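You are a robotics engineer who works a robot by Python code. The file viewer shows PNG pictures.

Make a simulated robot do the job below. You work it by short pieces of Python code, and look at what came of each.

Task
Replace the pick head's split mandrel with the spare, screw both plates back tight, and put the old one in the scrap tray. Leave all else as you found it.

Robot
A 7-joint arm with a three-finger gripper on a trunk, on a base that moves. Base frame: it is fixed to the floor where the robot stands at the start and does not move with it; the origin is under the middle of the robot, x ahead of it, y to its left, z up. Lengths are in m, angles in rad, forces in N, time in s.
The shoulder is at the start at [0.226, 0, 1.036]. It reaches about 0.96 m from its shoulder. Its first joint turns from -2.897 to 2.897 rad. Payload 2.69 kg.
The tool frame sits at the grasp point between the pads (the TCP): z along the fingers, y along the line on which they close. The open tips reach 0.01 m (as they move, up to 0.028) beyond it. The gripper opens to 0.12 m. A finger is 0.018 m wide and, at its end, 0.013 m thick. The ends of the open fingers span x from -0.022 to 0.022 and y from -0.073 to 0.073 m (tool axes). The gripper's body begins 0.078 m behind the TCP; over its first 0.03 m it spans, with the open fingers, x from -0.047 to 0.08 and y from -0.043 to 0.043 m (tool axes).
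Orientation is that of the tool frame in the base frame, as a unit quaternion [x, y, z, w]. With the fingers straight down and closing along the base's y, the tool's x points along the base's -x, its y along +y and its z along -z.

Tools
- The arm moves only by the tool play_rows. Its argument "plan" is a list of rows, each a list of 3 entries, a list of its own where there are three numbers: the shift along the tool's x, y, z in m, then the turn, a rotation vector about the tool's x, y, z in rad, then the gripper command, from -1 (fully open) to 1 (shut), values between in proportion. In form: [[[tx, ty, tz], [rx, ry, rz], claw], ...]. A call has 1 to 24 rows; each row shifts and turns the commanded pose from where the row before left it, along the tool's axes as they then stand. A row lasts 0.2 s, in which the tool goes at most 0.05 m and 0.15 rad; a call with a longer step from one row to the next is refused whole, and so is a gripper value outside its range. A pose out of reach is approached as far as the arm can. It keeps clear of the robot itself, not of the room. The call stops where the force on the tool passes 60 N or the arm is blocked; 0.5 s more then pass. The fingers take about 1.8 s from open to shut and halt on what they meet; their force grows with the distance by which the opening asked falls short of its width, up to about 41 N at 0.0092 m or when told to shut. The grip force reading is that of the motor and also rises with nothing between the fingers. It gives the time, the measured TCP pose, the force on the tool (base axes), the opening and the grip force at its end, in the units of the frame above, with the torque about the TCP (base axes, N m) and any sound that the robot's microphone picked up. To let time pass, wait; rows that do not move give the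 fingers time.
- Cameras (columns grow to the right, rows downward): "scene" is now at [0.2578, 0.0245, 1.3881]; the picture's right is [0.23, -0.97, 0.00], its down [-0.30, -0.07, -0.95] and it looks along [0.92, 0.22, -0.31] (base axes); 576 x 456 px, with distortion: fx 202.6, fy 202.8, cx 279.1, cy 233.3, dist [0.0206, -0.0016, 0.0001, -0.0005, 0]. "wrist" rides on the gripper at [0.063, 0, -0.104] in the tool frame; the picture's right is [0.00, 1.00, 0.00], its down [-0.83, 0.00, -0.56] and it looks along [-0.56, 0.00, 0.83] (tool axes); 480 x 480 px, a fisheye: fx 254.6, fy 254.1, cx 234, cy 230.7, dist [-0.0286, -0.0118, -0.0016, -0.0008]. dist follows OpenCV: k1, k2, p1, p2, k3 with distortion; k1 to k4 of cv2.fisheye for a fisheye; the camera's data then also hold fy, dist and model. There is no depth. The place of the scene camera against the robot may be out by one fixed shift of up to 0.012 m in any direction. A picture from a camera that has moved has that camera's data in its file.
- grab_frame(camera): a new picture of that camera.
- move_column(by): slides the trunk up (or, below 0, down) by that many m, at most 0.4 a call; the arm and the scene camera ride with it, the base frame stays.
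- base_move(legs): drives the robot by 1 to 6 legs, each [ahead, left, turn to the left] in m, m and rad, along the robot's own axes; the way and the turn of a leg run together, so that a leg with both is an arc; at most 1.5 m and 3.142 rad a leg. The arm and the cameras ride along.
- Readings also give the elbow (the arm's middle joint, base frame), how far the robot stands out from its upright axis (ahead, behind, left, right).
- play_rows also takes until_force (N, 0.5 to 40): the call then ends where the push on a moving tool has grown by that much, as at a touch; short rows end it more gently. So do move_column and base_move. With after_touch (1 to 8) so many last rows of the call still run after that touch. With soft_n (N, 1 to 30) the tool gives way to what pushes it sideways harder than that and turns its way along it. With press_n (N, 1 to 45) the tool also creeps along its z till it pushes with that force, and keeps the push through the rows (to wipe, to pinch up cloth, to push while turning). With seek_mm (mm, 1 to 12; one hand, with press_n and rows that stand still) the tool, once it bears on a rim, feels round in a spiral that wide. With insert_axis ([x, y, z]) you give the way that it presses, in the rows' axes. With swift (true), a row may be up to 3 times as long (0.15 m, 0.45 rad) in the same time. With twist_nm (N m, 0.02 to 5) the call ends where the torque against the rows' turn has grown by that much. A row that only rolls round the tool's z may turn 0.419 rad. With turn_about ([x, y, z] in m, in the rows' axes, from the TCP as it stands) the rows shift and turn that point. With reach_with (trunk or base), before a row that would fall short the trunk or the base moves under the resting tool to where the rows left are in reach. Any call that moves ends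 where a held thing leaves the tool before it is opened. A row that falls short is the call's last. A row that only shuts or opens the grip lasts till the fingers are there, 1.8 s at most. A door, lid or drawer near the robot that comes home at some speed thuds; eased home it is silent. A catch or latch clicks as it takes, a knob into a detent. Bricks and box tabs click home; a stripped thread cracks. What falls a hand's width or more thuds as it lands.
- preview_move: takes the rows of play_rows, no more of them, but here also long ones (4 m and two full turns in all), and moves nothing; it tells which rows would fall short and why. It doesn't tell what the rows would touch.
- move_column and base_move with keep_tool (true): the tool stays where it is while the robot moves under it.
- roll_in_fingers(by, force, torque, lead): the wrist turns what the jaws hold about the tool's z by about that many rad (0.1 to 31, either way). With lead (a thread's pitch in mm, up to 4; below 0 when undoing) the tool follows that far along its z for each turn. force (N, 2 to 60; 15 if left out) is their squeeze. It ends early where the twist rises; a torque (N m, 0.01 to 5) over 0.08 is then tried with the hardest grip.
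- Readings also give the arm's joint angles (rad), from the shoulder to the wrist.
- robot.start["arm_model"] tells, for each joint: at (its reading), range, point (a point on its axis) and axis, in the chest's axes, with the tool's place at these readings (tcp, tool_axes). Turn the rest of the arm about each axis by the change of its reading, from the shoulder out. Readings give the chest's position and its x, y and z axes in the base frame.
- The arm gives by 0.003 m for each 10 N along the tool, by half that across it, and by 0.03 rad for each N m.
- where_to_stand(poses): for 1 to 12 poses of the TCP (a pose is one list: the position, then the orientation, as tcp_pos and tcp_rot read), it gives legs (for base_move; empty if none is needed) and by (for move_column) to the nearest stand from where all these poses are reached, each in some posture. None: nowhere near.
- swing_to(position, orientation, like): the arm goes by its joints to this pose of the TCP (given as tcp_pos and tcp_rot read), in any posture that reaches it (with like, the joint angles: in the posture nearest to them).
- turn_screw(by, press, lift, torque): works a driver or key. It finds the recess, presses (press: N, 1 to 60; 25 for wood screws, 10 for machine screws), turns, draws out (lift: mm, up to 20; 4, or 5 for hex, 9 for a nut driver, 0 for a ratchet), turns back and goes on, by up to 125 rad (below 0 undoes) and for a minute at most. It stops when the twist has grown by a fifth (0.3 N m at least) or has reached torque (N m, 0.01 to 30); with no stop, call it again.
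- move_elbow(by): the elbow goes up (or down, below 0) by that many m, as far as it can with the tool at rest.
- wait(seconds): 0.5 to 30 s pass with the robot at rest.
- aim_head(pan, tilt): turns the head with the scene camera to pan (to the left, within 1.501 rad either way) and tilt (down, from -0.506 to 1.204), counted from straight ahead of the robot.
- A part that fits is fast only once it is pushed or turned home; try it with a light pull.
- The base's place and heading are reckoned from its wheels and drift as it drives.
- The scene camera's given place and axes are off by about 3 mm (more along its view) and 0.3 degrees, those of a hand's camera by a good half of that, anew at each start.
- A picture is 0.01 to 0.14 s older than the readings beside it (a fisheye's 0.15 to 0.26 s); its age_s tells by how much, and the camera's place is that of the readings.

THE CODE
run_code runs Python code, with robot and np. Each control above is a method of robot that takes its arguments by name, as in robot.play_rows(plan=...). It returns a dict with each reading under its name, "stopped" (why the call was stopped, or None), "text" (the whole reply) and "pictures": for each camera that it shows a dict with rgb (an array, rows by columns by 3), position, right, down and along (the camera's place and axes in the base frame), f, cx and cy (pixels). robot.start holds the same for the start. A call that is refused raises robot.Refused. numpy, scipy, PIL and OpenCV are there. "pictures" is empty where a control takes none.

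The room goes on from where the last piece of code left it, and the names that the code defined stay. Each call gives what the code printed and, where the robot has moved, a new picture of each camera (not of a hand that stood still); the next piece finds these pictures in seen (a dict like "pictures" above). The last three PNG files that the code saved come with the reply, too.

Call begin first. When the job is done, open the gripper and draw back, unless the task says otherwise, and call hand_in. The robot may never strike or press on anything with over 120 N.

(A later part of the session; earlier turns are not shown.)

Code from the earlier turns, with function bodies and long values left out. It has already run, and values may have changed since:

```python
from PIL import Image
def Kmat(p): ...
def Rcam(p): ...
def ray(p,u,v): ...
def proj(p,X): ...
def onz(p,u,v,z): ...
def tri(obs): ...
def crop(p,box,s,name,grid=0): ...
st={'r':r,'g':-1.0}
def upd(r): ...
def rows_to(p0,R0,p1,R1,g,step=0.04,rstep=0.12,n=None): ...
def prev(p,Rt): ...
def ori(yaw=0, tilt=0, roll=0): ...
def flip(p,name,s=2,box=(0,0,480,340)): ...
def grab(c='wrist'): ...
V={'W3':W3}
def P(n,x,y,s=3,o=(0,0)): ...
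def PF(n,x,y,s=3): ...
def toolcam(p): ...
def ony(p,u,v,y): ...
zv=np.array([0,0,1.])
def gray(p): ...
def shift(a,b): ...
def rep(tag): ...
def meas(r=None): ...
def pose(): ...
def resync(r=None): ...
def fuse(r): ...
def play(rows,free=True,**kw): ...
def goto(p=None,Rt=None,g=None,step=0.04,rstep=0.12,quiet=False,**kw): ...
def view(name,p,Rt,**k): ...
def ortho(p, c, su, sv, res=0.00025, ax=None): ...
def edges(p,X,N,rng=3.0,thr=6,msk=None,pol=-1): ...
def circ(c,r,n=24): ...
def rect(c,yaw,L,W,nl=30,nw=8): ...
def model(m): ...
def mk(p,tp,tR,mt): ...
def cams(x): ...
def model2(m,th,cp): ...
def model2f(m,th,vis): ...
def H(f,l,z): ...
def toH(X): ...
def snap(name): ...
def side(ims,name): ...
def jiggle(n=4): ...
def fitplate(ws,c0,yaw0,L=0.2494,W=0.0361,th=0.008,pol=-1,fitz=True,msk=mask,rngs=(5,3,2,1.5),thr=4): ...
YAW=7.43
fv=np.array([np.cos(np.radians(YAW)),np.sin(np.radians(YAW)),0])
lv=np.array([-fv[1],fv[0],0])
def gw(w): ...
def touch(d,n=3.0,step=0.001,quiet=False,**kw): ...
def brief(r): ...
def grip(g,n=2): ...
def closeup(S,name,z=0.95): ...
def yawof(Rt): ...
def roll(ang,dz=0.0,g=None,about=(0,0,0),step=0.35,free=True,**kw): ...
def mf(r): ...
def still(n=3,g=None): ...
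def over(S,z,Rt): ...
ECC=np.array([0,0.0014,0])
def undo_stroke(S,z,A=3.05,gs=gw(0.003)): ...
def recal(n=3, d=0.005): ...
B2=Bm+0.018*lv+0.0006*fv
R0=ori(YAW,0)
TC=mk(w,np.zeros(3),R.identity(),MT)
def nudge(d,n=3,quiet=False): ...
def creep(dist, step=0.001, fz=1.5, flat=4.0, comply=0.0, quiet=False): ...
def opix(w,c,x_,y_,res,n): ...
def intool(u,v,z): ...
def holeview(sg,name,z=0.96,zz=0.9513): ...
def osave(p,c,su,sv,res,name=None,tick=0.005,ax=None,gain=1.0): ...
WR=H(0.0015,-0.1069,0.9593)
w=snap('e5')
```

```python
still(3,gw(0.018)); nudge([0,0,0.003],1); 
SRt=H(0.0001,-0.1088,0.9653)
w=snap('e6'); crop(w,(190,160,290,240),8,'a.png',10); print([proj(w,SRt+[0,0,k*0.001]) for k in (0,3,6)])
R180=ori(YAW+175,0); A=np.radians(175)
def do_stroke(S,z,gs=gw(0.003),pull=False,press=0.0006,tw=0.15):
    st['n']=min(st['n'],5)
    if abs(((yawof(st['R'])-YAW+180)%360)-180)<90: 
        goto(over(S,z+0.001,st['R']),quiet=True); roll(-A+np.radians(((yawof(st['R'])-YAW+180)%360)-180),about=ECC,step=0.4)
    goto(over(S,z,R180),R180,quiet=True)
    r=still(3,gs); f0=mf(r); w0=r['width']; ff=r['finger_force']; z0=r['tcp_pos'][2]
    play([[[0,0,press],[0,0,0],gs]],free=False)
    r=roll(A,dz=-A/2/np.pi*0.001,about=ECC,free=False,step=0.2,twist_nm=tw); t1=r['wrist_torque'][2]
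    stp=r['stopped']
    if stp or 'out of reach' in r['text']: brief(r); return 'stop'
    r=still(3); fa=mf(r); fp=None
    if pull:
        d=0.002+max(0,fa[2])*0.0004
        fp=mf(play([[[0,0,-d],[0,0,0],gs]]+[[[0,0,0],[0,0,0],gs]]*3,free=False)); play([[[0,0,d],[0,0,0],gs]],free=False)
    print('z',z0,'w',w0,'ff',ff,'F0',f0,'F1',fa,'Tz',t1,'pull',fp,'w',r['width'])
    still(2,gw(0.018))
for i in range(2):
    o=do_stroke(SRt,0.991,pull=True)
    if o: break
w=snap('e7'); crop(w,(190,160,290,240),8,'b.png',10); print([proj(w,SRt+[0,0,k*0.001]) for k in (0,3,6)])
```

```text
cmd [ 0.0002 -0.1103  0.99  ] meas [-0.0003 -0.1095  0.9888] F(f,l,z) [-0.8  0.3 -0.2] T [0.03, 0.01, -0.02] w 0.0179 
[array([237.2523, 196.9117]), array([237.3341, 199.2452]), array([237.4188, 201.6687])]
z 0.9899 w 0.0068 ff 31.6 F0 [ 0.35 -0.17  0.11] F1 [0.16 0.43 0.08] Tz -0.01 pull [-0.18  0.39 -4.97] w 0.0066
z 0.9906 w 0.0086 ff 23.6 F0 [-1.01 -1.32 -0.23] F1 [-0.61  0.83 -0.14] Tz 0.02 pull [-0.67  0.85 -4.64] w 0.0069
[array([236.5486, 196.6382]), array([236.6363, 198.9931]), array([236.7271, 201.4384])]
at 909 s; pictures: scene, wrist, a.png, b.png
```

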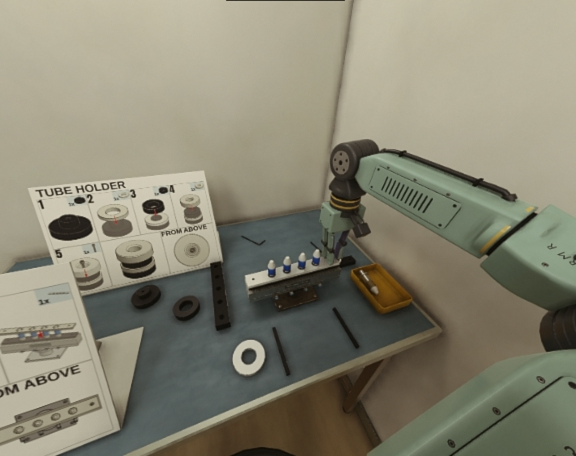

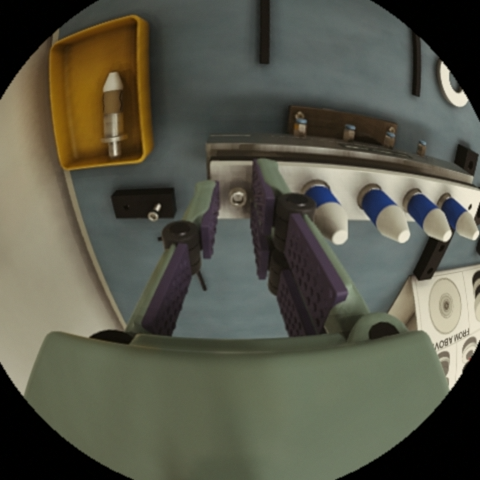

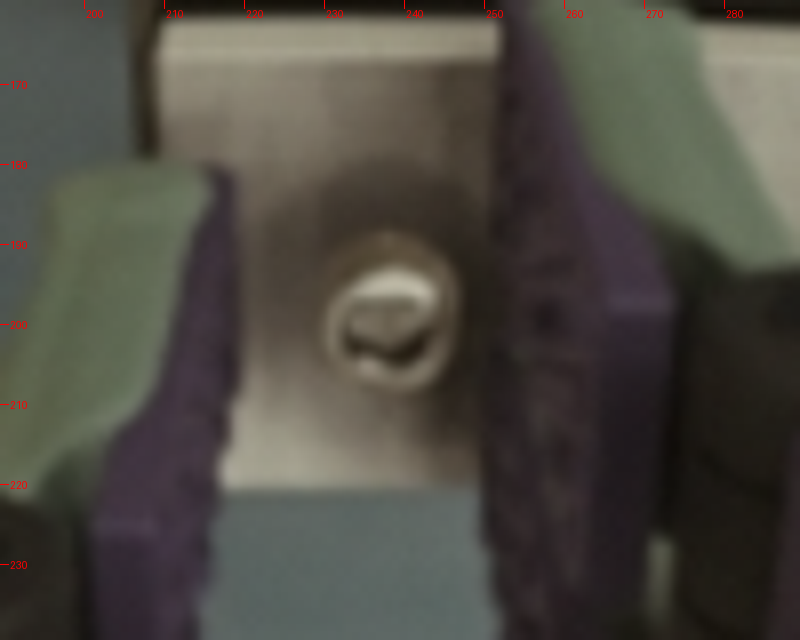

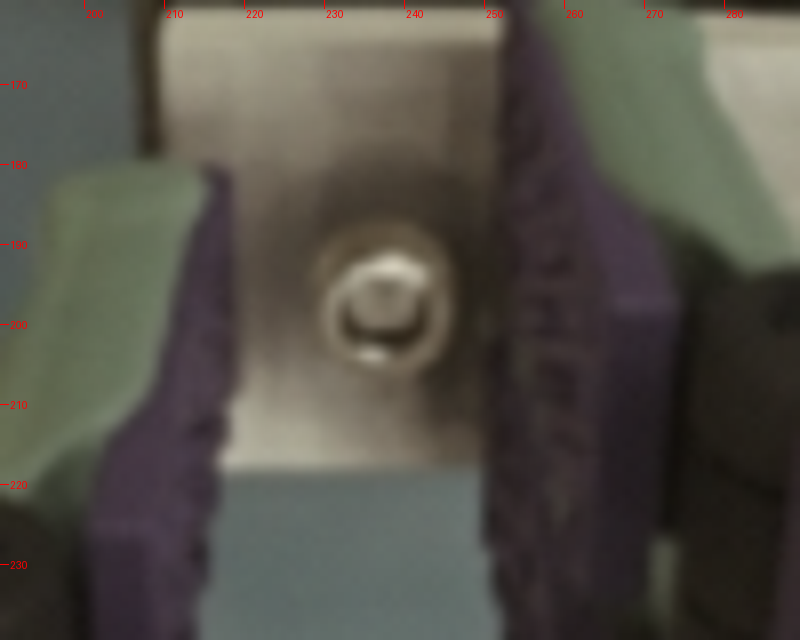

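```python
goto(st['p']*[1,1,0]+[0,0,1.055],step=0.015,quiet=True); recal(2)
holeview(1,'hL3',0.945,0.9593).save('a.png'); print(toH(V['hL3']['position']))
goto(over(B2,1.055,R0),R0,g=gw(0.018),quiet=True); recal(2)
w=view('e8',over(B2-0.0015*fv,0.9135,R0),R0,step=0.015)
crop(w,(190,160,290,240),8,'b.png',10)
```

```text
[-0.0001  0.1073  1.0508]
at 925 s; pictures: scene, wrist, a.png, b.png
```

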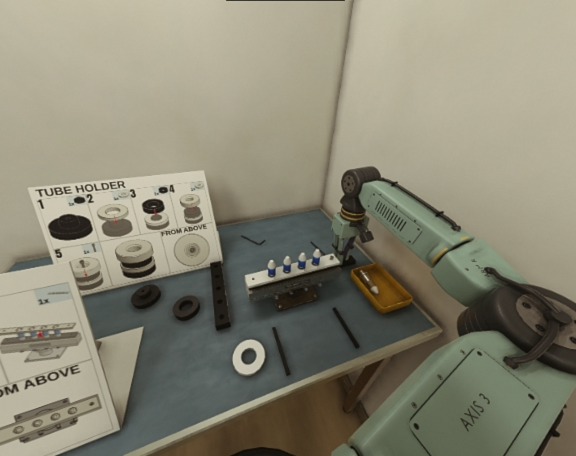

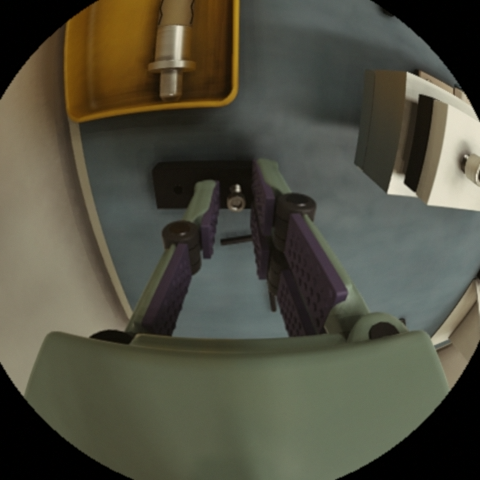

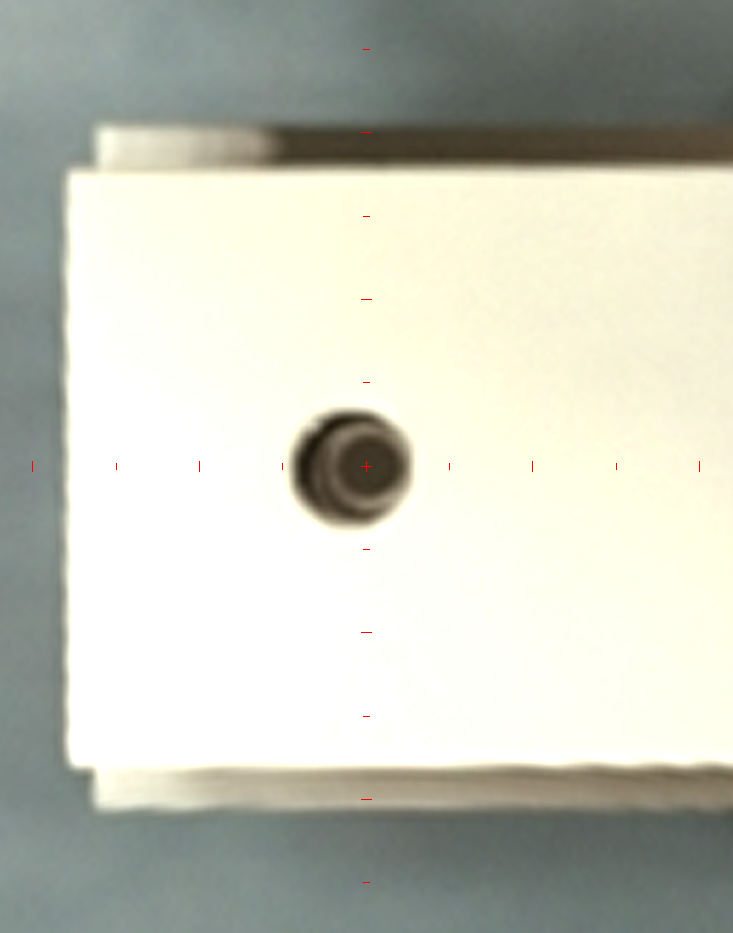

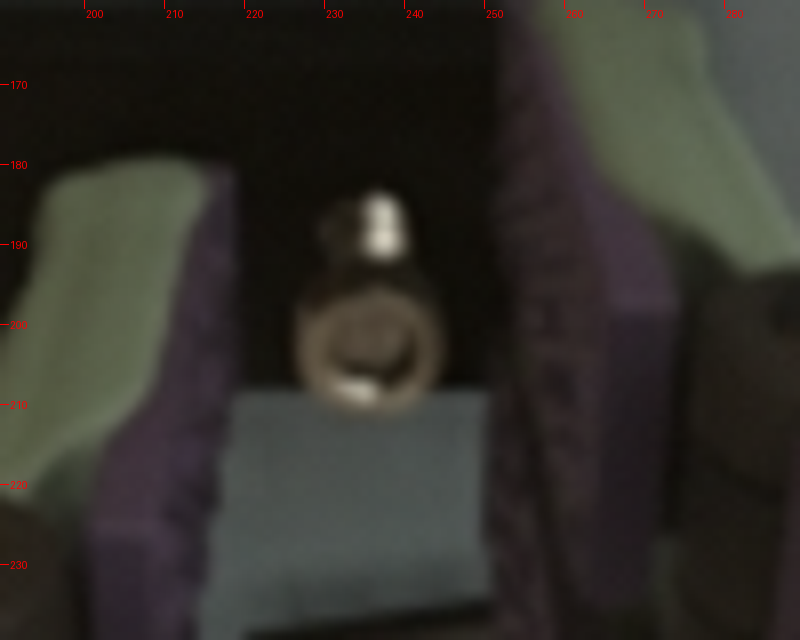

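```python
nudge(-0.0009*lv+0.0004*fv,1)
r=still(3,gw(0.002)); brief(r)
for i in range(3): f=nudge([0,0,0.003],2)
goto(st['p']*[1,1,0]+[0,0,0.945],step=0.006,quiet=True)
goto(st['p']*[1,1,0]+[0,0,1.075],step=0.025,quiet=True)
WL=H(0.0,0.1085,0.9593)
goto(over(WL,1.075,R0),step=0.025,quiet=True); recal(3)
w=view('e9',over(WL,1.028,R0),R0,step=0.01)
crop(w,(215,155,260,215),16,'a.png',5); print(proj(w,WL),proj(TC,[0,0.0014,0.053]))
```

```text
cmd [ 0.0542 -0.1891  0.9135] meas [ 0.0545 -0.1893  0.9124] F(f,l,z) [-0.3  0.2 -1. ] T [-0.02, -0.02, -0.01] w 0.0185 
t 926.7 H [ 0.0544 -0.189   0.9122] rot [-0.065, 0.998, -0.001, 0.003] F [-0.7, -0.4, 0.5] T [0.0, -0.01, 0.02] w 0.0065 ff 40.7 q7 0.058 ['mean force: [-0.06, 0.19, -0.05]']
cmd [ 0.0542 -0.1891  0.9165] meas [ 0.0546 -0.1894  0.9151] F(f,l,z) [0.  0.1 0.3] T [0.0, 0.04, 0.02] w 0.0065 
cmd [ 0.0542 -0.1891  0.9195] meas [ 0.0543 -0.1889  0.9187] F(f,l,z) [-0.1 -0.1  0.4] T [-0.01, -0.01, -0.01] w 0.0065 
cmd [ 0.0542 -0.1891  0.9225] meas [ 0.0531 -0.1891  0.9218] F(f,l,z) [-0.2 -0.2  0. ] T [0.03, 0.03, 0.0] w 0.0065 
[236.4444 169.8709] [236.6077 178.0852]
at 940 s; pictures: scene, wrist, a.png
```

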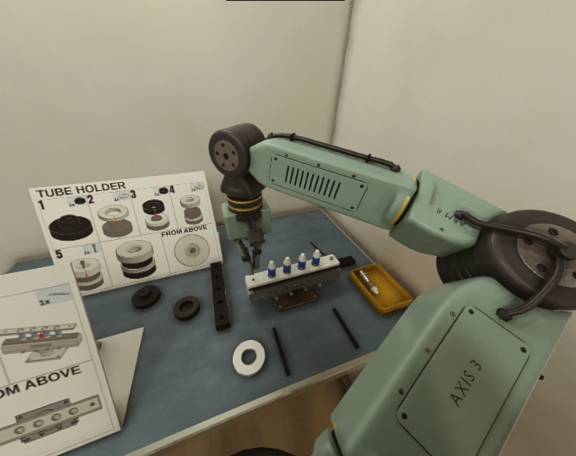

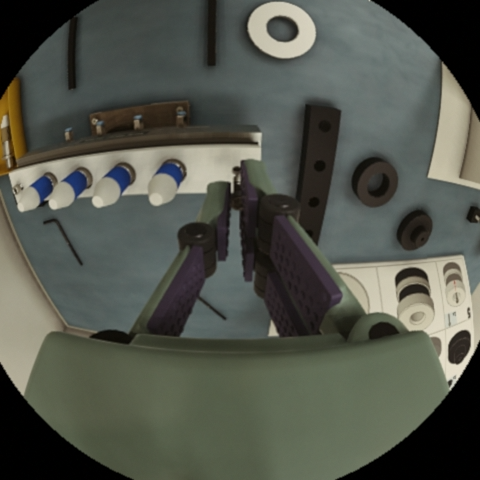

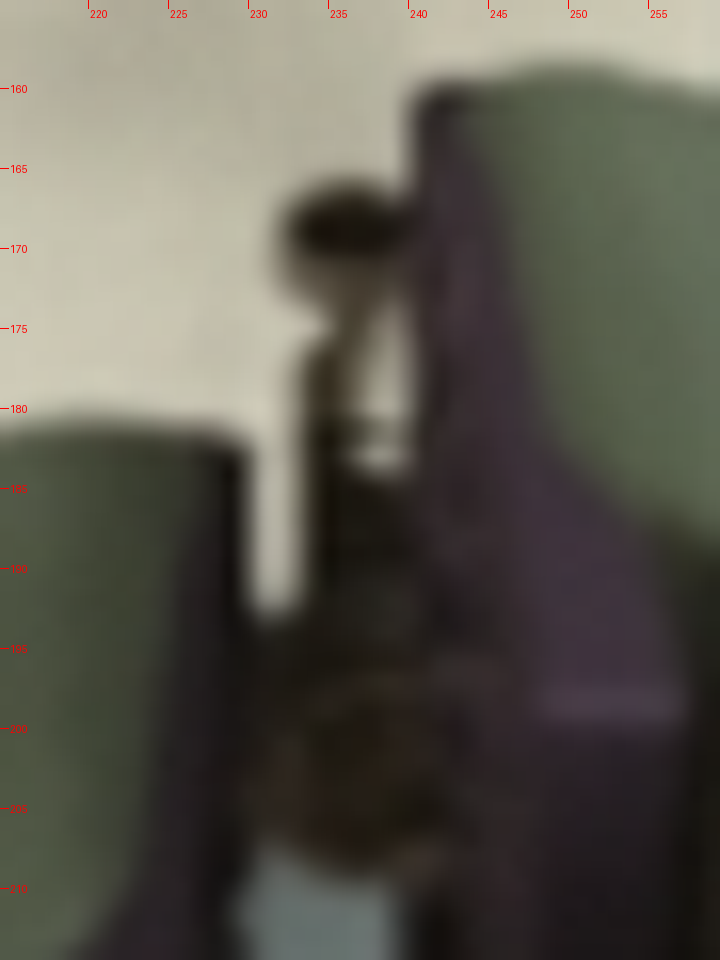

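```python
goto(st['p']*[1,1,0]-0.0002*lv+[0,0,1.016],step=0.006,quiet=True)
hit=creep(0.009,0.0015,fz=2.0,flat=3,comply=0.0001)
if not hit:
    nudge(-0.0015*lv); nudge(0.0005*lv)
    creep(0.022,0.001,fz=2.0,flat=4,comply=0.0001)
```

```text
cmd [0.0001 0.1069 1.0146] meas [0.0002 0.1065 1.0154] F(f,l,z) [ 0.2  0.3 -0.6] T [0.01, 0.0, -0.01] w 0.0062 
cmd [0.0001 0.1069 1.0131] meas [0.0011 0.1072 1.013 ] F(f,l,z) [ 0.  -0.1  0.5] T [0.02, 0.0, 0.01] w 0.0062 
cmd [0.0001 0.1069 1.0116] meas [-0.0006  0.1063  1.0124] F(f,l,z) [-0.3  0.1  0. ] T [0.02, -0.04, 0.03] w 0.0062 
cmd [0.0001 0.1069 1.0101] meas [0.001  0.1061 1.0111] F(f,l,z) [-0.1  0.1 -0.3] T [0.01, -0.03, -0.01] w 0.0062 
cmd [0.0001 0.1069 1.0086] meas [0.0005 0.1075 1.009 ] F(f,l,z) [ 0.2 -0.3 -0.3] T [0.03, 0.01, -0.02] w 0.0062 
cmd [0.0001 0.1069 1.0071] meas [0.0019 0.1077 1.0067] F(f,l,z) [ 0.   0.  -0.2] T [0.01, 0.0, -0.01] w 0.0062 
cmd [0.0001 0.1054 1.0071] meas [-0.0002  0.1064  1.0067] F(f,l,z) [ 0.1  0.2 -0.1] T [0.0, -0.01, -0.01] w 0.0062 
cmd [0.0001 0.1059 1.0071] meas [-0.0002  0.1065  1.0067] F(f,l,z) [-0.2  0.   0.1] T [0.0, -0.01, 0.03] w 0.0062 
cmd [0.0001 0.1059 1.0061] meas [-0.0002  0.1065  1.0067] F(f,l,z) [ 0.  -0.3 -0.3] T [-0.05, 0.01, 0.0] w 0.0062 
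cmd [0.0001 0.1059 1.0051] meas [0.0007 0.1065 1.0057] F(f,l,z) [ 0.3 -0.1 -0.6] T [0.01, 0.0, 0.03] w 0.0062 
cmd [0.0001 0.1059 1.0041] meas [0.0007 0.1065 1.0055] F(f,l,z) [ 0.   0.3 -0.2] T [0.01, -0.01, -0.03] w 0.0062 
cmd [0.0001 0.1059 1.0031] meas [0.0002 0.1068 1.0043] F(f,l,z) [-0.4 -0.3 -0.1] T [0.0, 0.01, 0.03] w 0.0062 
cmd [0.0001 0.1059 1.0021] meas [-0.0009  0.1067  1.0009] F(f,l,z) [ 0.2  0.1 -0.2] T [0.01, -0.03, 0.03] w 0.0062 
cmd [0.0001 0.1059 1.0011] meas [0.0004 0.1058 1.0008] F(f,l,z) [ 0.1  0.1 -0.2] T [0.03, -0.01, 0.01] w 0.0062 
cmd [0.0001 0.1059 1.0001] meas [0.0002 0.1055 0.9998] F(f,l,z) [-0.3  0.3 -0.1] T [0.03, -0.04, -0.03] w 0.0062 
cmd [0.0001 0.1059 0.9991] meas [0.0006 0.1062 0.9979] F(f,l,z) [0.1 0.1 0.1] T [-0.01, 0.04, 0.0] w 0.0062 
cmd [0.0001 0.1059 0.9981] meas [-0.0006  0.1052  0.9973] F(f,l,z) [ 0.4 -0.2 -0.1] T [-0.01, -0.01, 0.01] w 0.0062 
cmd [0.0001 0.1059 0.9971] meas [-0.0006  0.1052  0.9974] F(f,l,z) [ 0.4 -0.2  0. ] T [0.01, 0.03, -0.02] w 0.0062 
cmd [0.0001 0.1059 0.9961] meas [0.0003 0.1071 0.9954] F(f,l,z) [-0.3 -0.2  0. ] T [-0.05, 0.0, -0.01] w 0.0062 
cmd [0.0001 0.1059 0.9951] meas [0.0001 0.1059 0.9958] F(f,l,z) [ 0.1 -0.4  0. ] T [-0.01, 0.01, 0.01] w 0.0062 
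cmd [0.0001 0.1059 0.9941] meas [0.0004 0.1066 0.995 ] F(f,l,z) [0.5 0.1 0.4] T [0.0, -0.01, -0.03] w 0.0062 
cmd [0.0001 0.1059 0.9931] meas [-0.001   0.1046  0.9934] F(f,l,z) [ 0.2 -0.  -0.3] T [-0.01, -0.01, -0.01] w 0.0062 
cmd [0.0001 0.1059 0.9921] meas [0.0004 0.1054 0.992 ] F(f,l,z) [ 0.3 -0.2 -0.1] T [0.04, 0.0, 0.03] w 0.0062 
cmd [0.0001 0.1059 0.9911] meas [0.0005 0.1059 0.9924] F(f,l,z) [-0.2 -0.1 -0.2] T [0.0, 0.05, 0.02] w 0.0062 
cmd [0.0001 0.1059 0.9901] meas [-0.0009  0.1057  0.9897] F(f,l,z) [ 0.2 -0.2 -0.2] T [-0.03, 0.0, 0.03] w 0.0062 
cmd [0.0001 0.1059 0.9891] meas [0.0004 0.1056 0.9889] F(f,l,z) [0.3 0.5 0. ] T [0.0, -0.02, 0.01] w 0.0062 
cmd [0.0001 0.1059 0.9881] meas [0.0004 0.1052 0.9866] F(f,l,z) [ 0.8  0.9 -1.2] T [-0.01, -0.01, 0.01] w 0.0062 
cmd [0.0002 0.1059 0.9871] meas [0.0003 0.1052 0.9866] F(f,l,z) [ 3.3 -0.2 -0.3] T [0.01, -0.03, 0.0] w 0.0062 
cmd [0.0005 0.1059 0.9861] meas [0.0004 0.1052 0.9865] F(f,l,z) [ 0.2 -0.2  2. ] T [0.01, -0.03, -0.04] w 0.0062 
cmd [0.0005 0.1059 0.9851] meas [0.0004 0.1052 0.9865] F(f,l,z) [ 0.1 -0.1  5.5] T [0.0, 0.0, 0.04] w 0.0062
at 962 s; pictures: scene, wrist
```

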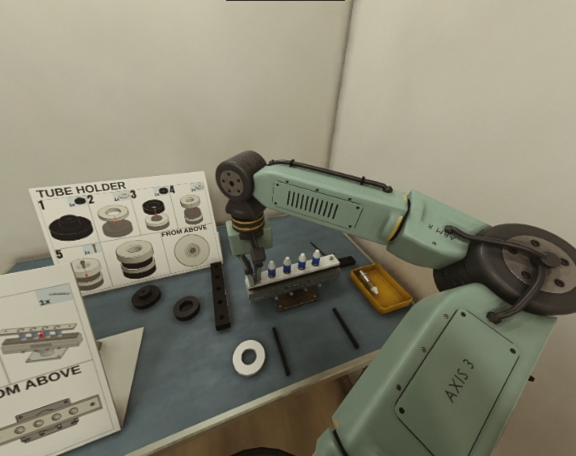

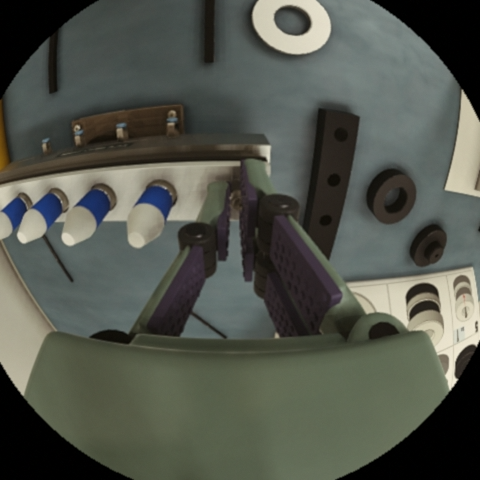

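```python
nudge([0,0,0.0015],1); still(3,gw(0.018)); nudge([0,0,0.003],1)
SLt=H(0.0005,0.1074,0.9653); kL=0
for i in range(14):
    z=max(0.9888,0.991-0.0004*i)
    o=do_stroke(SLt,z,pull=(i<2),press=0.0005 if i<2 else 0.0002); kL+=1
    if o: break
print(kL)
w=snap('e10'); crop(w,(190,160,290,240),8,'b.png',10); print([proj(w,SLt+[0,0,k*0.001]) for k in (0,3,6)])
```

```text
cmd [0.0005 0.1059 0.9866] meas [0.0004 0.1051 0.9865] F(f,l,z) [ 1.3 -0.1  2.1] T [0.04, -0.01, 0.0] w 0.0057 
cmd [0.0005 0.1059 0.9896] meas [-0.0008  0.1058  0.9894] F(f,l,z) [ 0.3 -0.3  0.3] T [-0.04, 0.02, -0.01] w 0.018 
z 0.9893 w 0.0067 ff 17.5 F0 [-0.2   0.18  0.23] F1 [-0.85  0.42  0.09] Tz 0.01 pull [-0.75 -0.31 -5.27] w 0.0067
z 0.9918 w 0.0062 ff 14.0 F0 [ 0.6   0.42 -0.02] F1 [ 2.54 -0.66  0.14] Tz 0.06 pull [ 0.24  0.26 -5.43] w 0.0057
z 0.9913 w 0.0055 ff 15.8 F0 [0.26 0.21 0.72] F1 [-0.53  0.09  0.03] Tz -0.02 pull None w 0.0053
z 0.9905 w 0.0054 ff 15.6 F0 [0.4  0.44 0.7 ] F1 [-1.81 -2.68 -0.05] Tz -0.01 pull None w 0.0051
z 0.991 w 0.0057 ff 16.0 F0 [-0.65  0.15  0.61] F1 [-1.07 -0.17  0.14] Tz 0.01 pull None w 0.0051
z 0.9918 w 0.0057 ff 16.1 F0 [-1.04  0.47  0.86] F1 [-0.37 -0.49 -0.16] Tz 0.0 pull None w 0.0052
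z 0.9887 w 0.0055 ff 16.1 F0 [0.39 0.53 0.42] F1 [-1.02  0.16 -0.22] Tz 0.02 pull None w 0.0053
z 0.9904 w 0.0053 ff 15.7 F0 [-0.08  0.12 -0.05] F1 [-0.5  -0.64 -0.06] Tz 0.05 pull None w 0.0053
z 0.9895 w 0.0056 ff 15.7 F0 [-0.86  0.04  0.04] F1 [-3.29  0.02 -0.17] Tz -0.01 pull None w 0.0052
z 0.9901 w 0.0057 ff 15.0 F0 [ 0.31  0.66 -0.29] F1 [-1.11 -0.8  -0.01] Tz 0.01 pull None w 0.0057
z 0.989 w 0.0058 ff 15.9 F0 [-0.04 -0.19 -0.17] F1 [-0.76  0.18  7.32] Tz -0.02 pull None w 0.0002
t 1085.0 H [-0.0001  0.1093  0.9893] rot [0.953, -0.304, 0.001, -0.003] F [0.9, -0.2, -0.3] T [0.07, 0.06, -0.04] w 0.0041 ff 39.5 q7 -1.552 ['stopped in row 4: the torque grew by the amount asked; the commanded pose is now the measured one']
12
[array([236.9056, 194.4147]), array([236.9451, 196.7496]), array([236.986 , 199.1755])]
at 1086 s; pictures: scene, wrist, b.png
```

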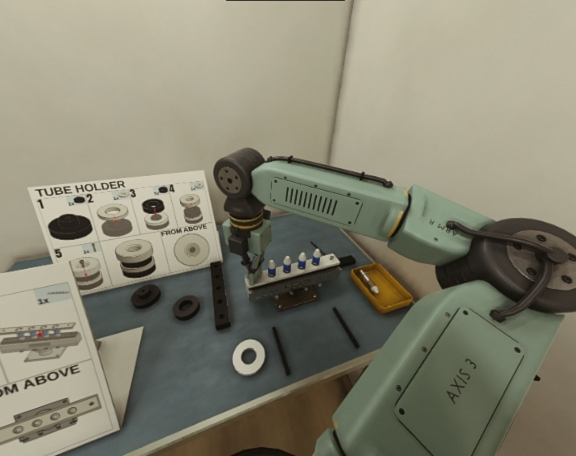

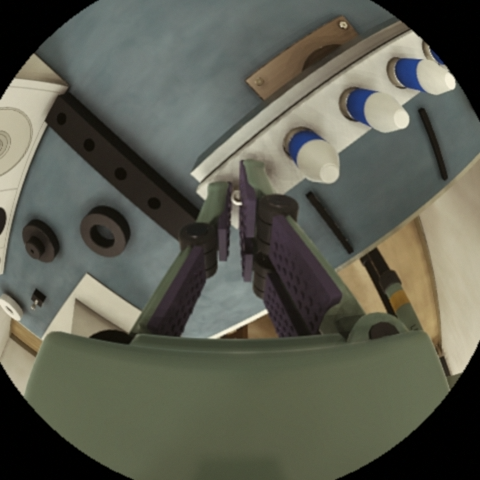

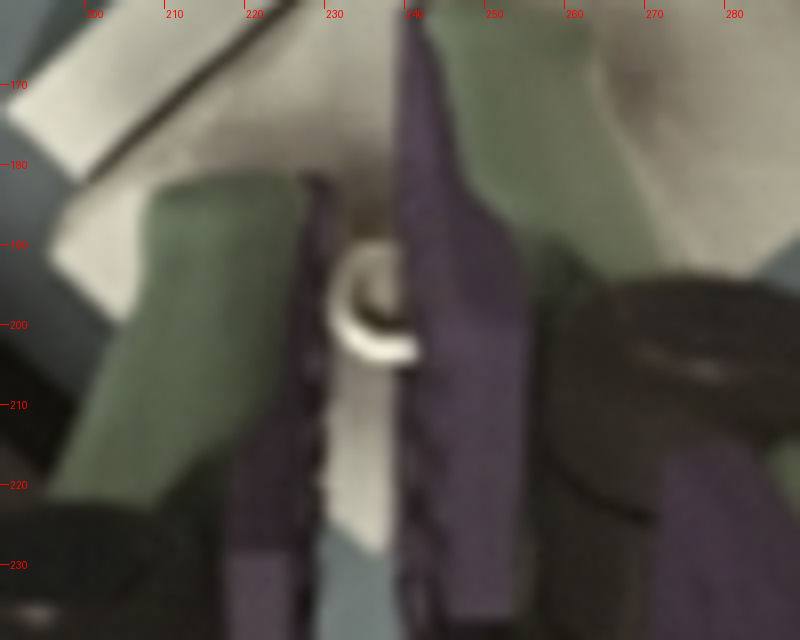

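```python
still(3,gw(0.018)); goto(st['p']*[1,1,0]+[0,0,1.055],step=0.015,quiet=True)
goto(over(SRt,1.055,R0),R0,quiet=True); recal(3)
goto(over(SRt,0.992,R0),step=0.015,quiet=True)
def floor(clear=0.0004,step=0.0005):
    # touch the plate with the open tips, then rise a little
    for i in range(16):
        f=nudge([0,0,-step],3,quiet=True)
        if f[2]>1.3: break
    nudge([0,0,f[2]*0.00033+clear],1,quiet=True); return st['p'][2]
kR=2
for i in range(13):
    z=max(0.9885,0.9902-0.0004*i)
    o=do_stroke(SRt,z,press=0.0001); kR+=1
    if o or st['r']['width']<0.003: break
print(kR)
w=snap('e11'); crop(w,(190,160,290,240),8,'b.png',10); print([proj(w,SRt+[0,0,k*0.001]) for k in (0,3,6)])
```

```text
z 0.9888 w 0.0068 ff 17.9 F0 [-1.3  -0.86 -0.09] F1 [-4.11 -0.47 -0.26] Tz 0.01 pull None w 0.0068
z 0.99 w 0.0073 ff 16.1 F0 [0.19 0.13 0.06] F1 [-0.78 -0.39 -0.33] Tz -0.03 pull None w 0.0067
z 0.9892 w 0.0071 ff 16.4 F0 [-0.4  -0.26  0.04] F1 [-0.74 -0.17  0.  ] Tz 0.01 pull None w 0.0071
z 0.9903 w 0.0056 ff 12.9 F0 [-0.3  -0.3   0.33] F1 [-0.59  0.19 -0.15] Tz -0.02 pull None w 0.0056
z 0.9907 w 0.0057 ff 15.6 F0 [-1.16  0.94  0.61] F1 [-0.43 -0.28 -0.05] Tz 0.0 pull None w 0.0052
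z 0.9907 w 0.0055 ff 15.6 F0 [-0.43  0.72  0.16] F1 [ 0.03 -0.17  0.13] Tz -0.03 pull None w 0.005
z 0.9876 w 0.0056 ff 15.4 F0 [0.5  0.34 0.08] F1 [ 2.94 -0.87  0.29] Tz 0.03 pull None w 0.0051
z 0.9893 w 0.0058 ff 15.8 F0 [0.83 0.79 0.05] F1 [-1.77 -0.35  0.44] Tz -0.04 pull None w 0.005
z 0.9895 w 0.0057 ff 15.6 F0 [-0.65 -0.26  0.14] F1 [-0.42  0.18 -0.2 ] Tz 0.06 pull None w 0.0083
z 0.9886 w 0.007 ff 14.7 F0 [ 0.44 -0.1   0.31] F1 [ 1.01 -0.32  3.79] Tz 0.01 pull None w 0.0
z 0.9895 w 0.0065 ff 16.2 F0 [ 0.08  0.37 -0.03] F1 [-0.51  0.41  6.79] Tz 0.03 pull None w 0.0002
t 1220.1 H [ 0.0013 -0.1069  0.991 ] rot [0.987, -0.163, 0.0, 0.0] F [-0.2, 0.1, -0.7] T [0.0, 0.02, -0.01] w 0.0019 ff 0.0 q7 -2.409 ['stopped in row 4: the held thing left the tool; the commanded pose is now the measured one']
14
[array([238.7592, 196.189 ]), array([238.8656, 198.5191]), array([238.9757, 200.9382])]
at 1221 s; pictures: scene, wrist, b.png
```

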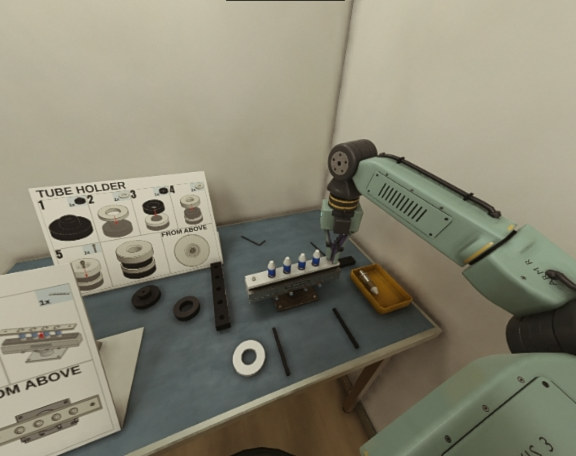

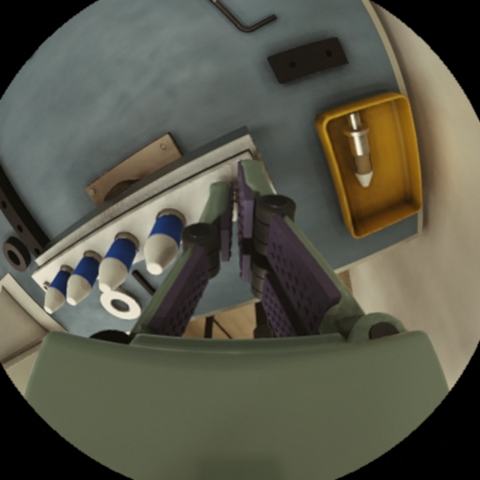

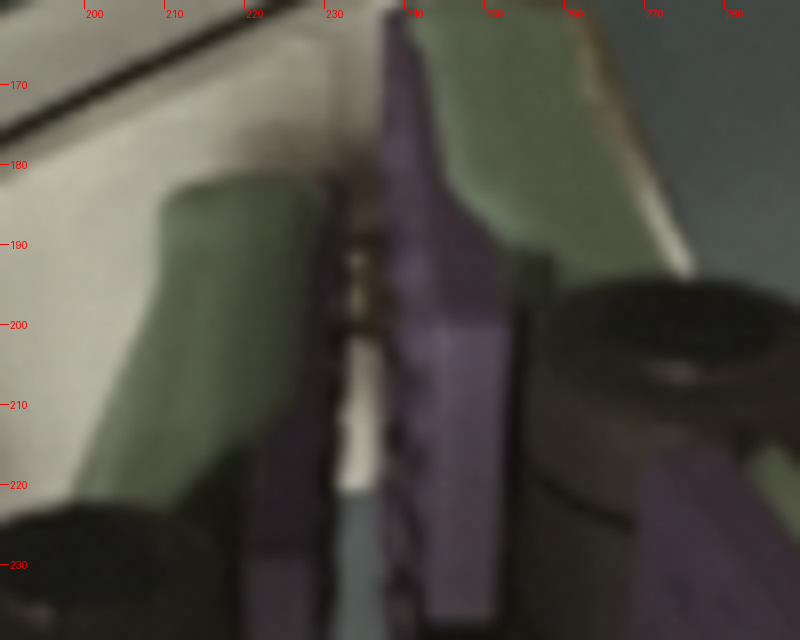

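```python
def tighten(S,steps=16,da=0.03,yaw0=90,lim=0.6,press=0.0):
    Rs=ori(YAW+yaw0,0)
    still(3,gw(0.016)); goto(st['p']*[1,1,0]+[0,0,0.996],quiet=True)
    d=((yawof(st['R'])-YAW+90)%360)-90
    if abs(d-yaw0)>1: roll(np.radians(d-yaw0),about=ECC)
    goto(over(S,0.996,Rs),Rs,quiet=True); recal(2); goto(over(S,0.9905,Rs),Rs,quiet=True)
    z=floor(0.0002); r=still(3,1.0); print('z',z,'w',r['width'],'F',mf(r))
    out=[]
    for i in range(steps):
        r=roll(da,about=ECC,free=False); 
        T=[r['wrist_torque'][2]]+[upd(robot.wait(seconds=0.5))['wrist_torque'][2] for k in range(2)]
        out.append(np.mean(T)); print(i,'Tz',round(np.mean(T),3),'q7',st['r']['joint angles'][6],'w',st['r']['width'],'F',mf(st['r']),r['stopped'] or '')
        if abs(np.mean(T))>lim or st['r']['width']<0.003: break
tighten(SRt,14,0.04)
```

```text
z 0.9874738181818187 w 0.0038 F [1.68 0.68 0.55]
0 Tz 0.063 q7 -1.318 w 0.0031 F [4.21 1.2  0.01] 
1 Tz 0.08 q7 -1.278 w 0.0031 F [ 6.51  0.84 -0.02] 
2 Tz 0.07 q7 -1.229 w 0.0031 F [6.85 1.29 0.22] 
3 Tz 0.093 q7 -1.189 w 0.0031 F [6.51 1.45 0.37] 
4 Tz 0.097 q7 -1.152 w 0.0031 F [5.89 1.25 0.65] 
5 Tz 0.043 q7 -1.114 w 0.0031 F [ 6.24  1.39 -0.07] 
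6 Tz 0.067 q7 -1.073 w 0.0031 F [ 6.54  1.03 -0.02] 
7 Tz 0.097 q7 -1.035 w 0.0031 F [ 6.4   0.73 -0.37] 
8 Tz 0.083 q7 -0.993 w 0.0031 F [ 6.47  1.32 -0.36] 
9 Tz 0.103 q7 -0.956 w 0.0031 F [ 6.15  1.02 -0.43] 
10 Tz 0.1 q7 -0.918 w 0.0031 F [6.54 0.61 0.6 ] 
11 Tz 0.11 q7 -0.878 w 0.0024 F [ 6.2   0.56 -0.24]
at 1254 s; pictures: scene, wrist
```

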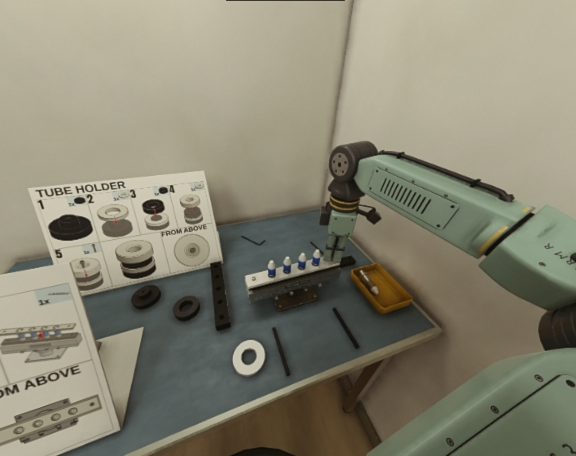

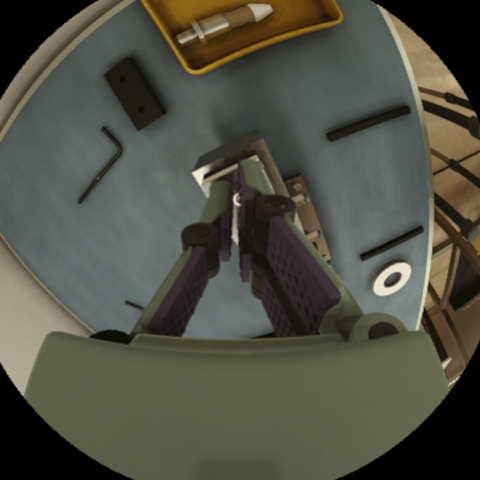

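```python
still(3,gw(0.018)); goto(st['p']*[1,1,0]+[0,0,1.055],step=0.015,quiet=True)
def hexview(sg,name):
    S=SRt if sg<0 else SLt
    t=S+0.0641*fv+sg*0.008*lv
    goto([t[0],t[1],1.055],R0,g=gw(0.012),quiet=True)
    w=view(name,[t[0],t[1],0.94],R0,step=0.025)
    goto([t[0],t[1],1.055],quiet=True)
    return osave(w,S,0.02,0.02,0.00004,gain=1.2)
a=hexview(-1,'x1'); b=hexview(1,'x2'); side([b,a],'a.png')
goto(H(-0.06,0.1,1.06),R0,quiet=True)
w1=view('x3',H(-0.05,0.1075,1.0),ori(YAW,30),g=-0.3)
goto(H(-0.06,0.1,1.04),ori(YAW,20),quiet=True); goto(H(-0.06,-0.1,1.04),quiet=True)
w2=view('x4',H(-0.05,-0.1085,1.0),ori(YAW,30)); print(st['r']['elbow'])
side([osave(w1,H(0,0.1075,0.9593),0.05,0.05,0.00007,ax=(-lv,-zv),gain=1.2),osave(w2,H(0,-0.1085,0.9593),0.05,0.05,0.00007,ax=(-lv,-zv),gain=1.2)],'b.png')
```

```text
t 1257.2 H [ 0.004  -0.111   0.9947] rot [-0.577, 0.817, -0.01, 0.008] F [-0.3, -0.9, -0.8] T [0.03, 0.02, -0.02] w 0.0208 ff 0.6 q7 -0.862 ['stops so far: 1, the hardest at 65 N', 'stopped in row 4: the force on the tool passed its limit at 65 N (the readings are from after the stop); the commanded pose is now the measured one']
[0.4691, -0.1763, 1.0132]
at 1275 s; hardest force stop 65 N; pictures: scene, wrist, a.png, b.png
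```

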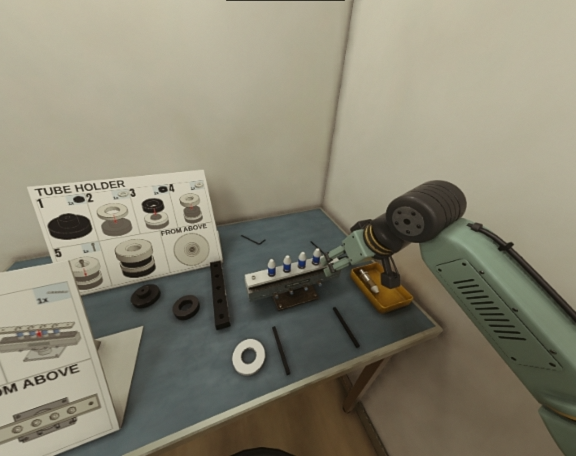

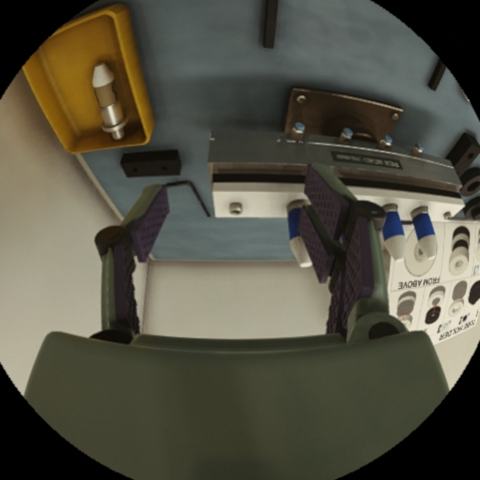

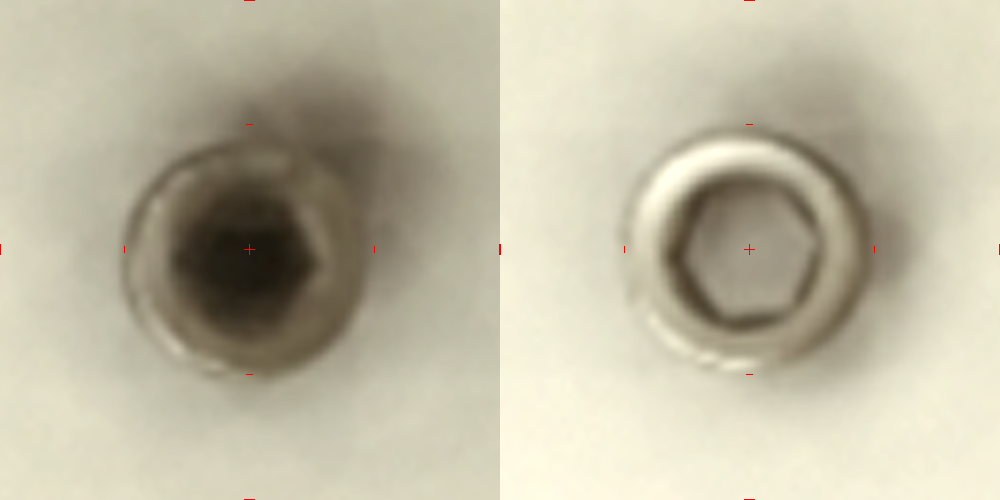

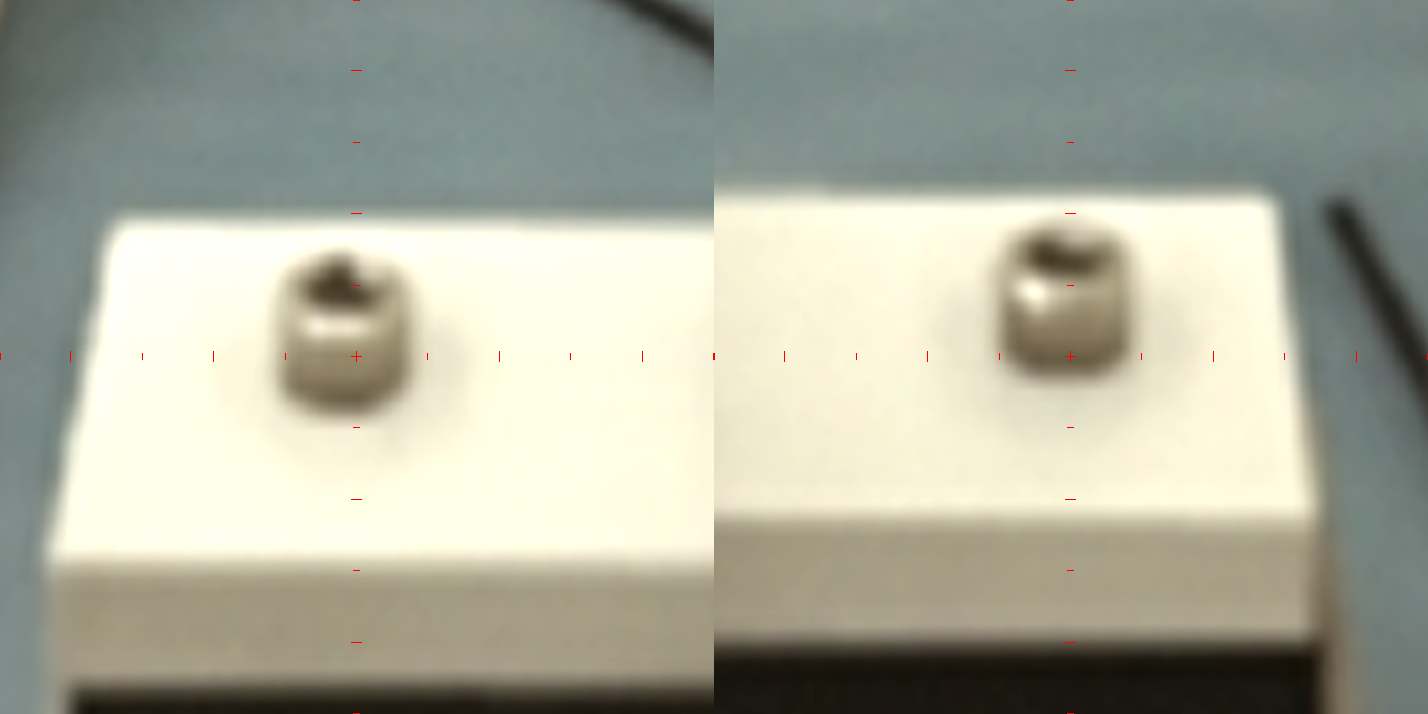

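```python
goto(H(-0.05,-0.1085,1.07),R0,quiet=True)
goto(H(0.17,-0.165,1.05),R0,g=gw(0.05),quiet=True); recal(3)
w=view('key2',H(0.17,-0.165,0.905),R0,step=0.025); print(st['r']['joint angles'],st['r']['elbow'])
KC=H(0.14,-0.17,0.862)
osave(w,KC,0.08,0.12,0.0001,'a.png',gain=2.2)
u,v=proj(w,H(0.105,-0.19,0.862)); crop(w,(int(u)-50,int(v)-30,int(u)+60,int(v)+40),10,'b.png')
im=Image.open('b.png'); Image.fromarray(np.clip(np.array(im)*2.5,0,255).astype(np.uint8)).save('b.png')
```

```text
[1.016, 1.74, -1.536, 1.138, 1.714, -1.67, 0.002] [0.7389, -0.1043, 1.1008]
at 1285 s; pictures: scene, wrist, a.png, b.png
```

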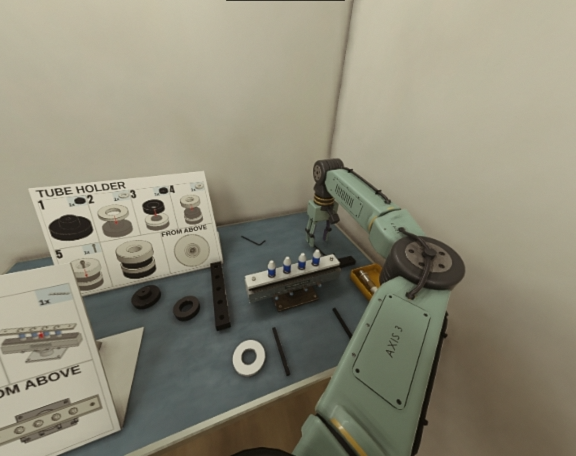

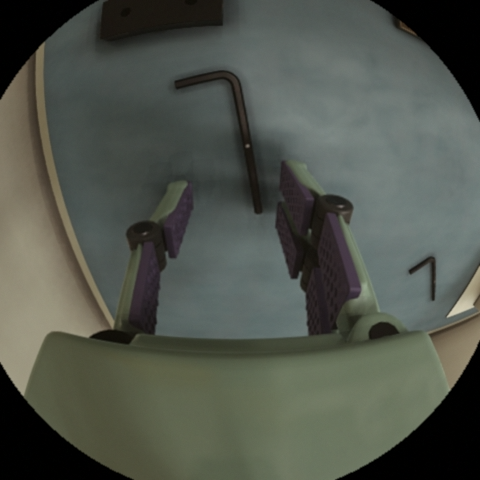

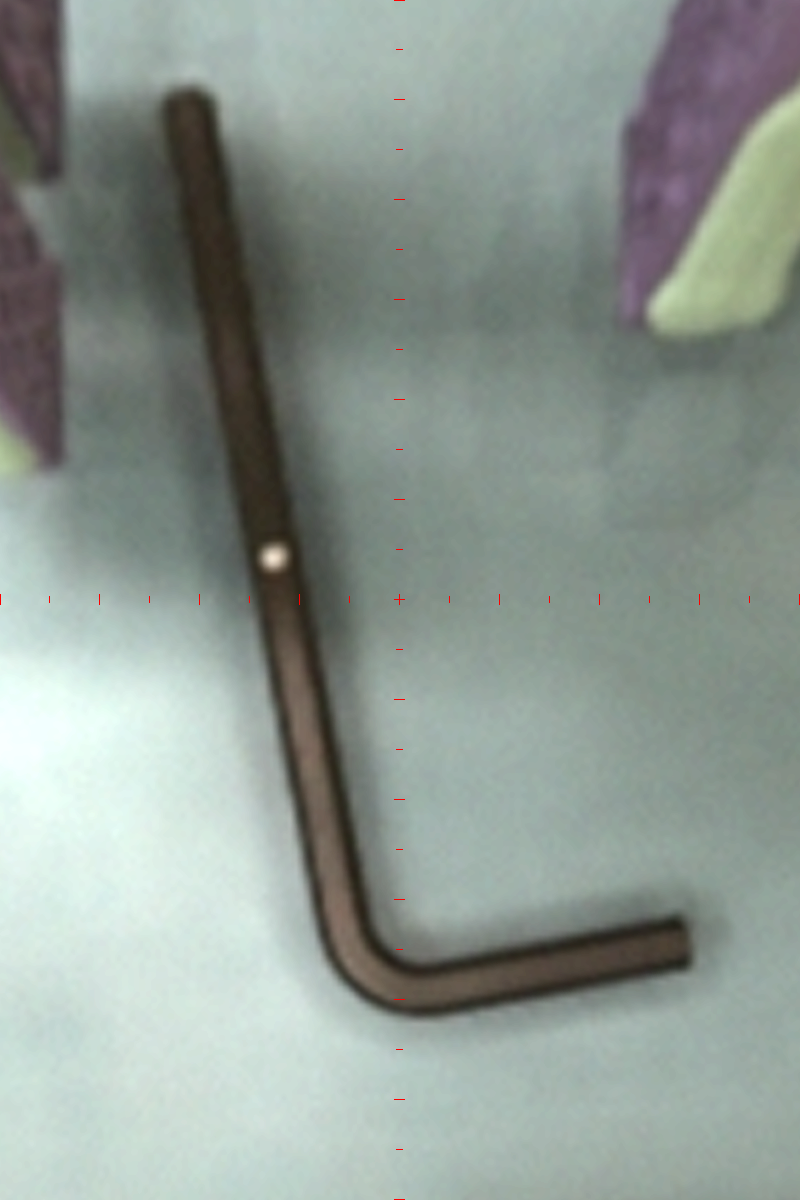

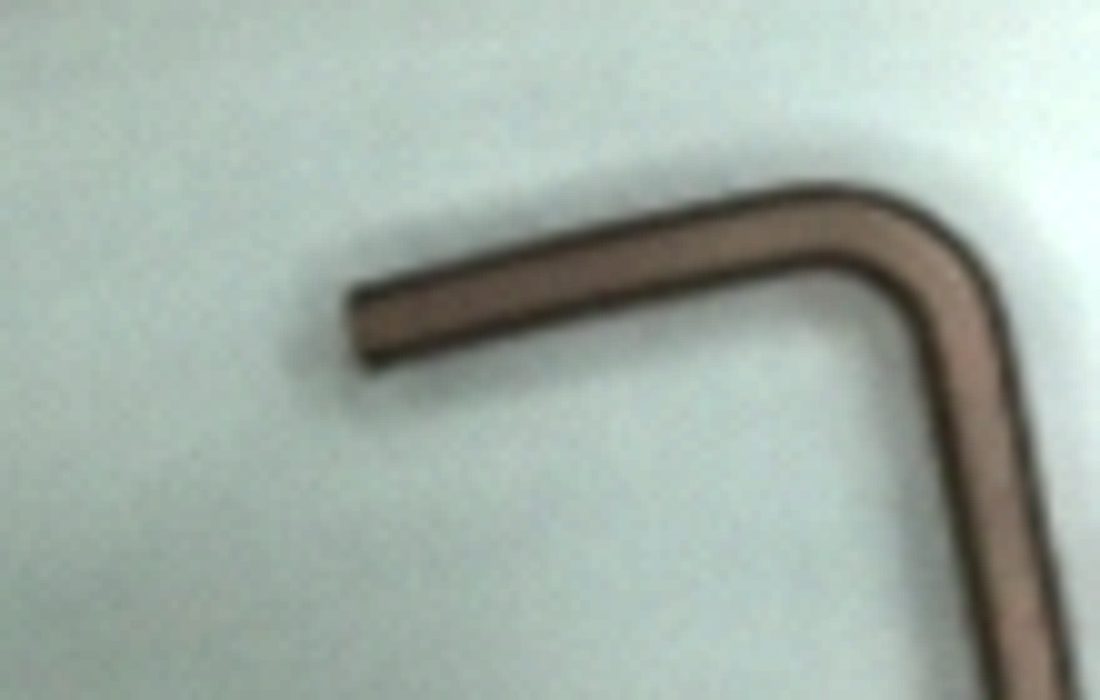

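```python
KB=H(0.0995,-0.166,0.862); KY=10.67
ka=np.cos(np.radians(KY))*fv+np.sin(np.radians(KY))*lv
RK=ori(YAW+KY,0); KG=KB+0.036*ka
goto([KG[0],KG[1],0.905],RK,g=gw(0.014),quiet=True); recal(2)
w=view('key3',[KG[0],KG[1],0.893],RK,step=0.006); crop(w,(180,100,300,260),6,'a.png',10); print(proj(w,KG))
z=floor(0.0003); print(z,st['r']['tcp_pos'])
w=snap('key4'); crop(w,(180,100,300,260),6,'b.png',10)
```

```text
[233.6631 192.0928]
0.8879713272727279 [1.0644, -0.089, 0.8871]
at 1301 s; pictures: scene, wrist, a.png, b.png
```

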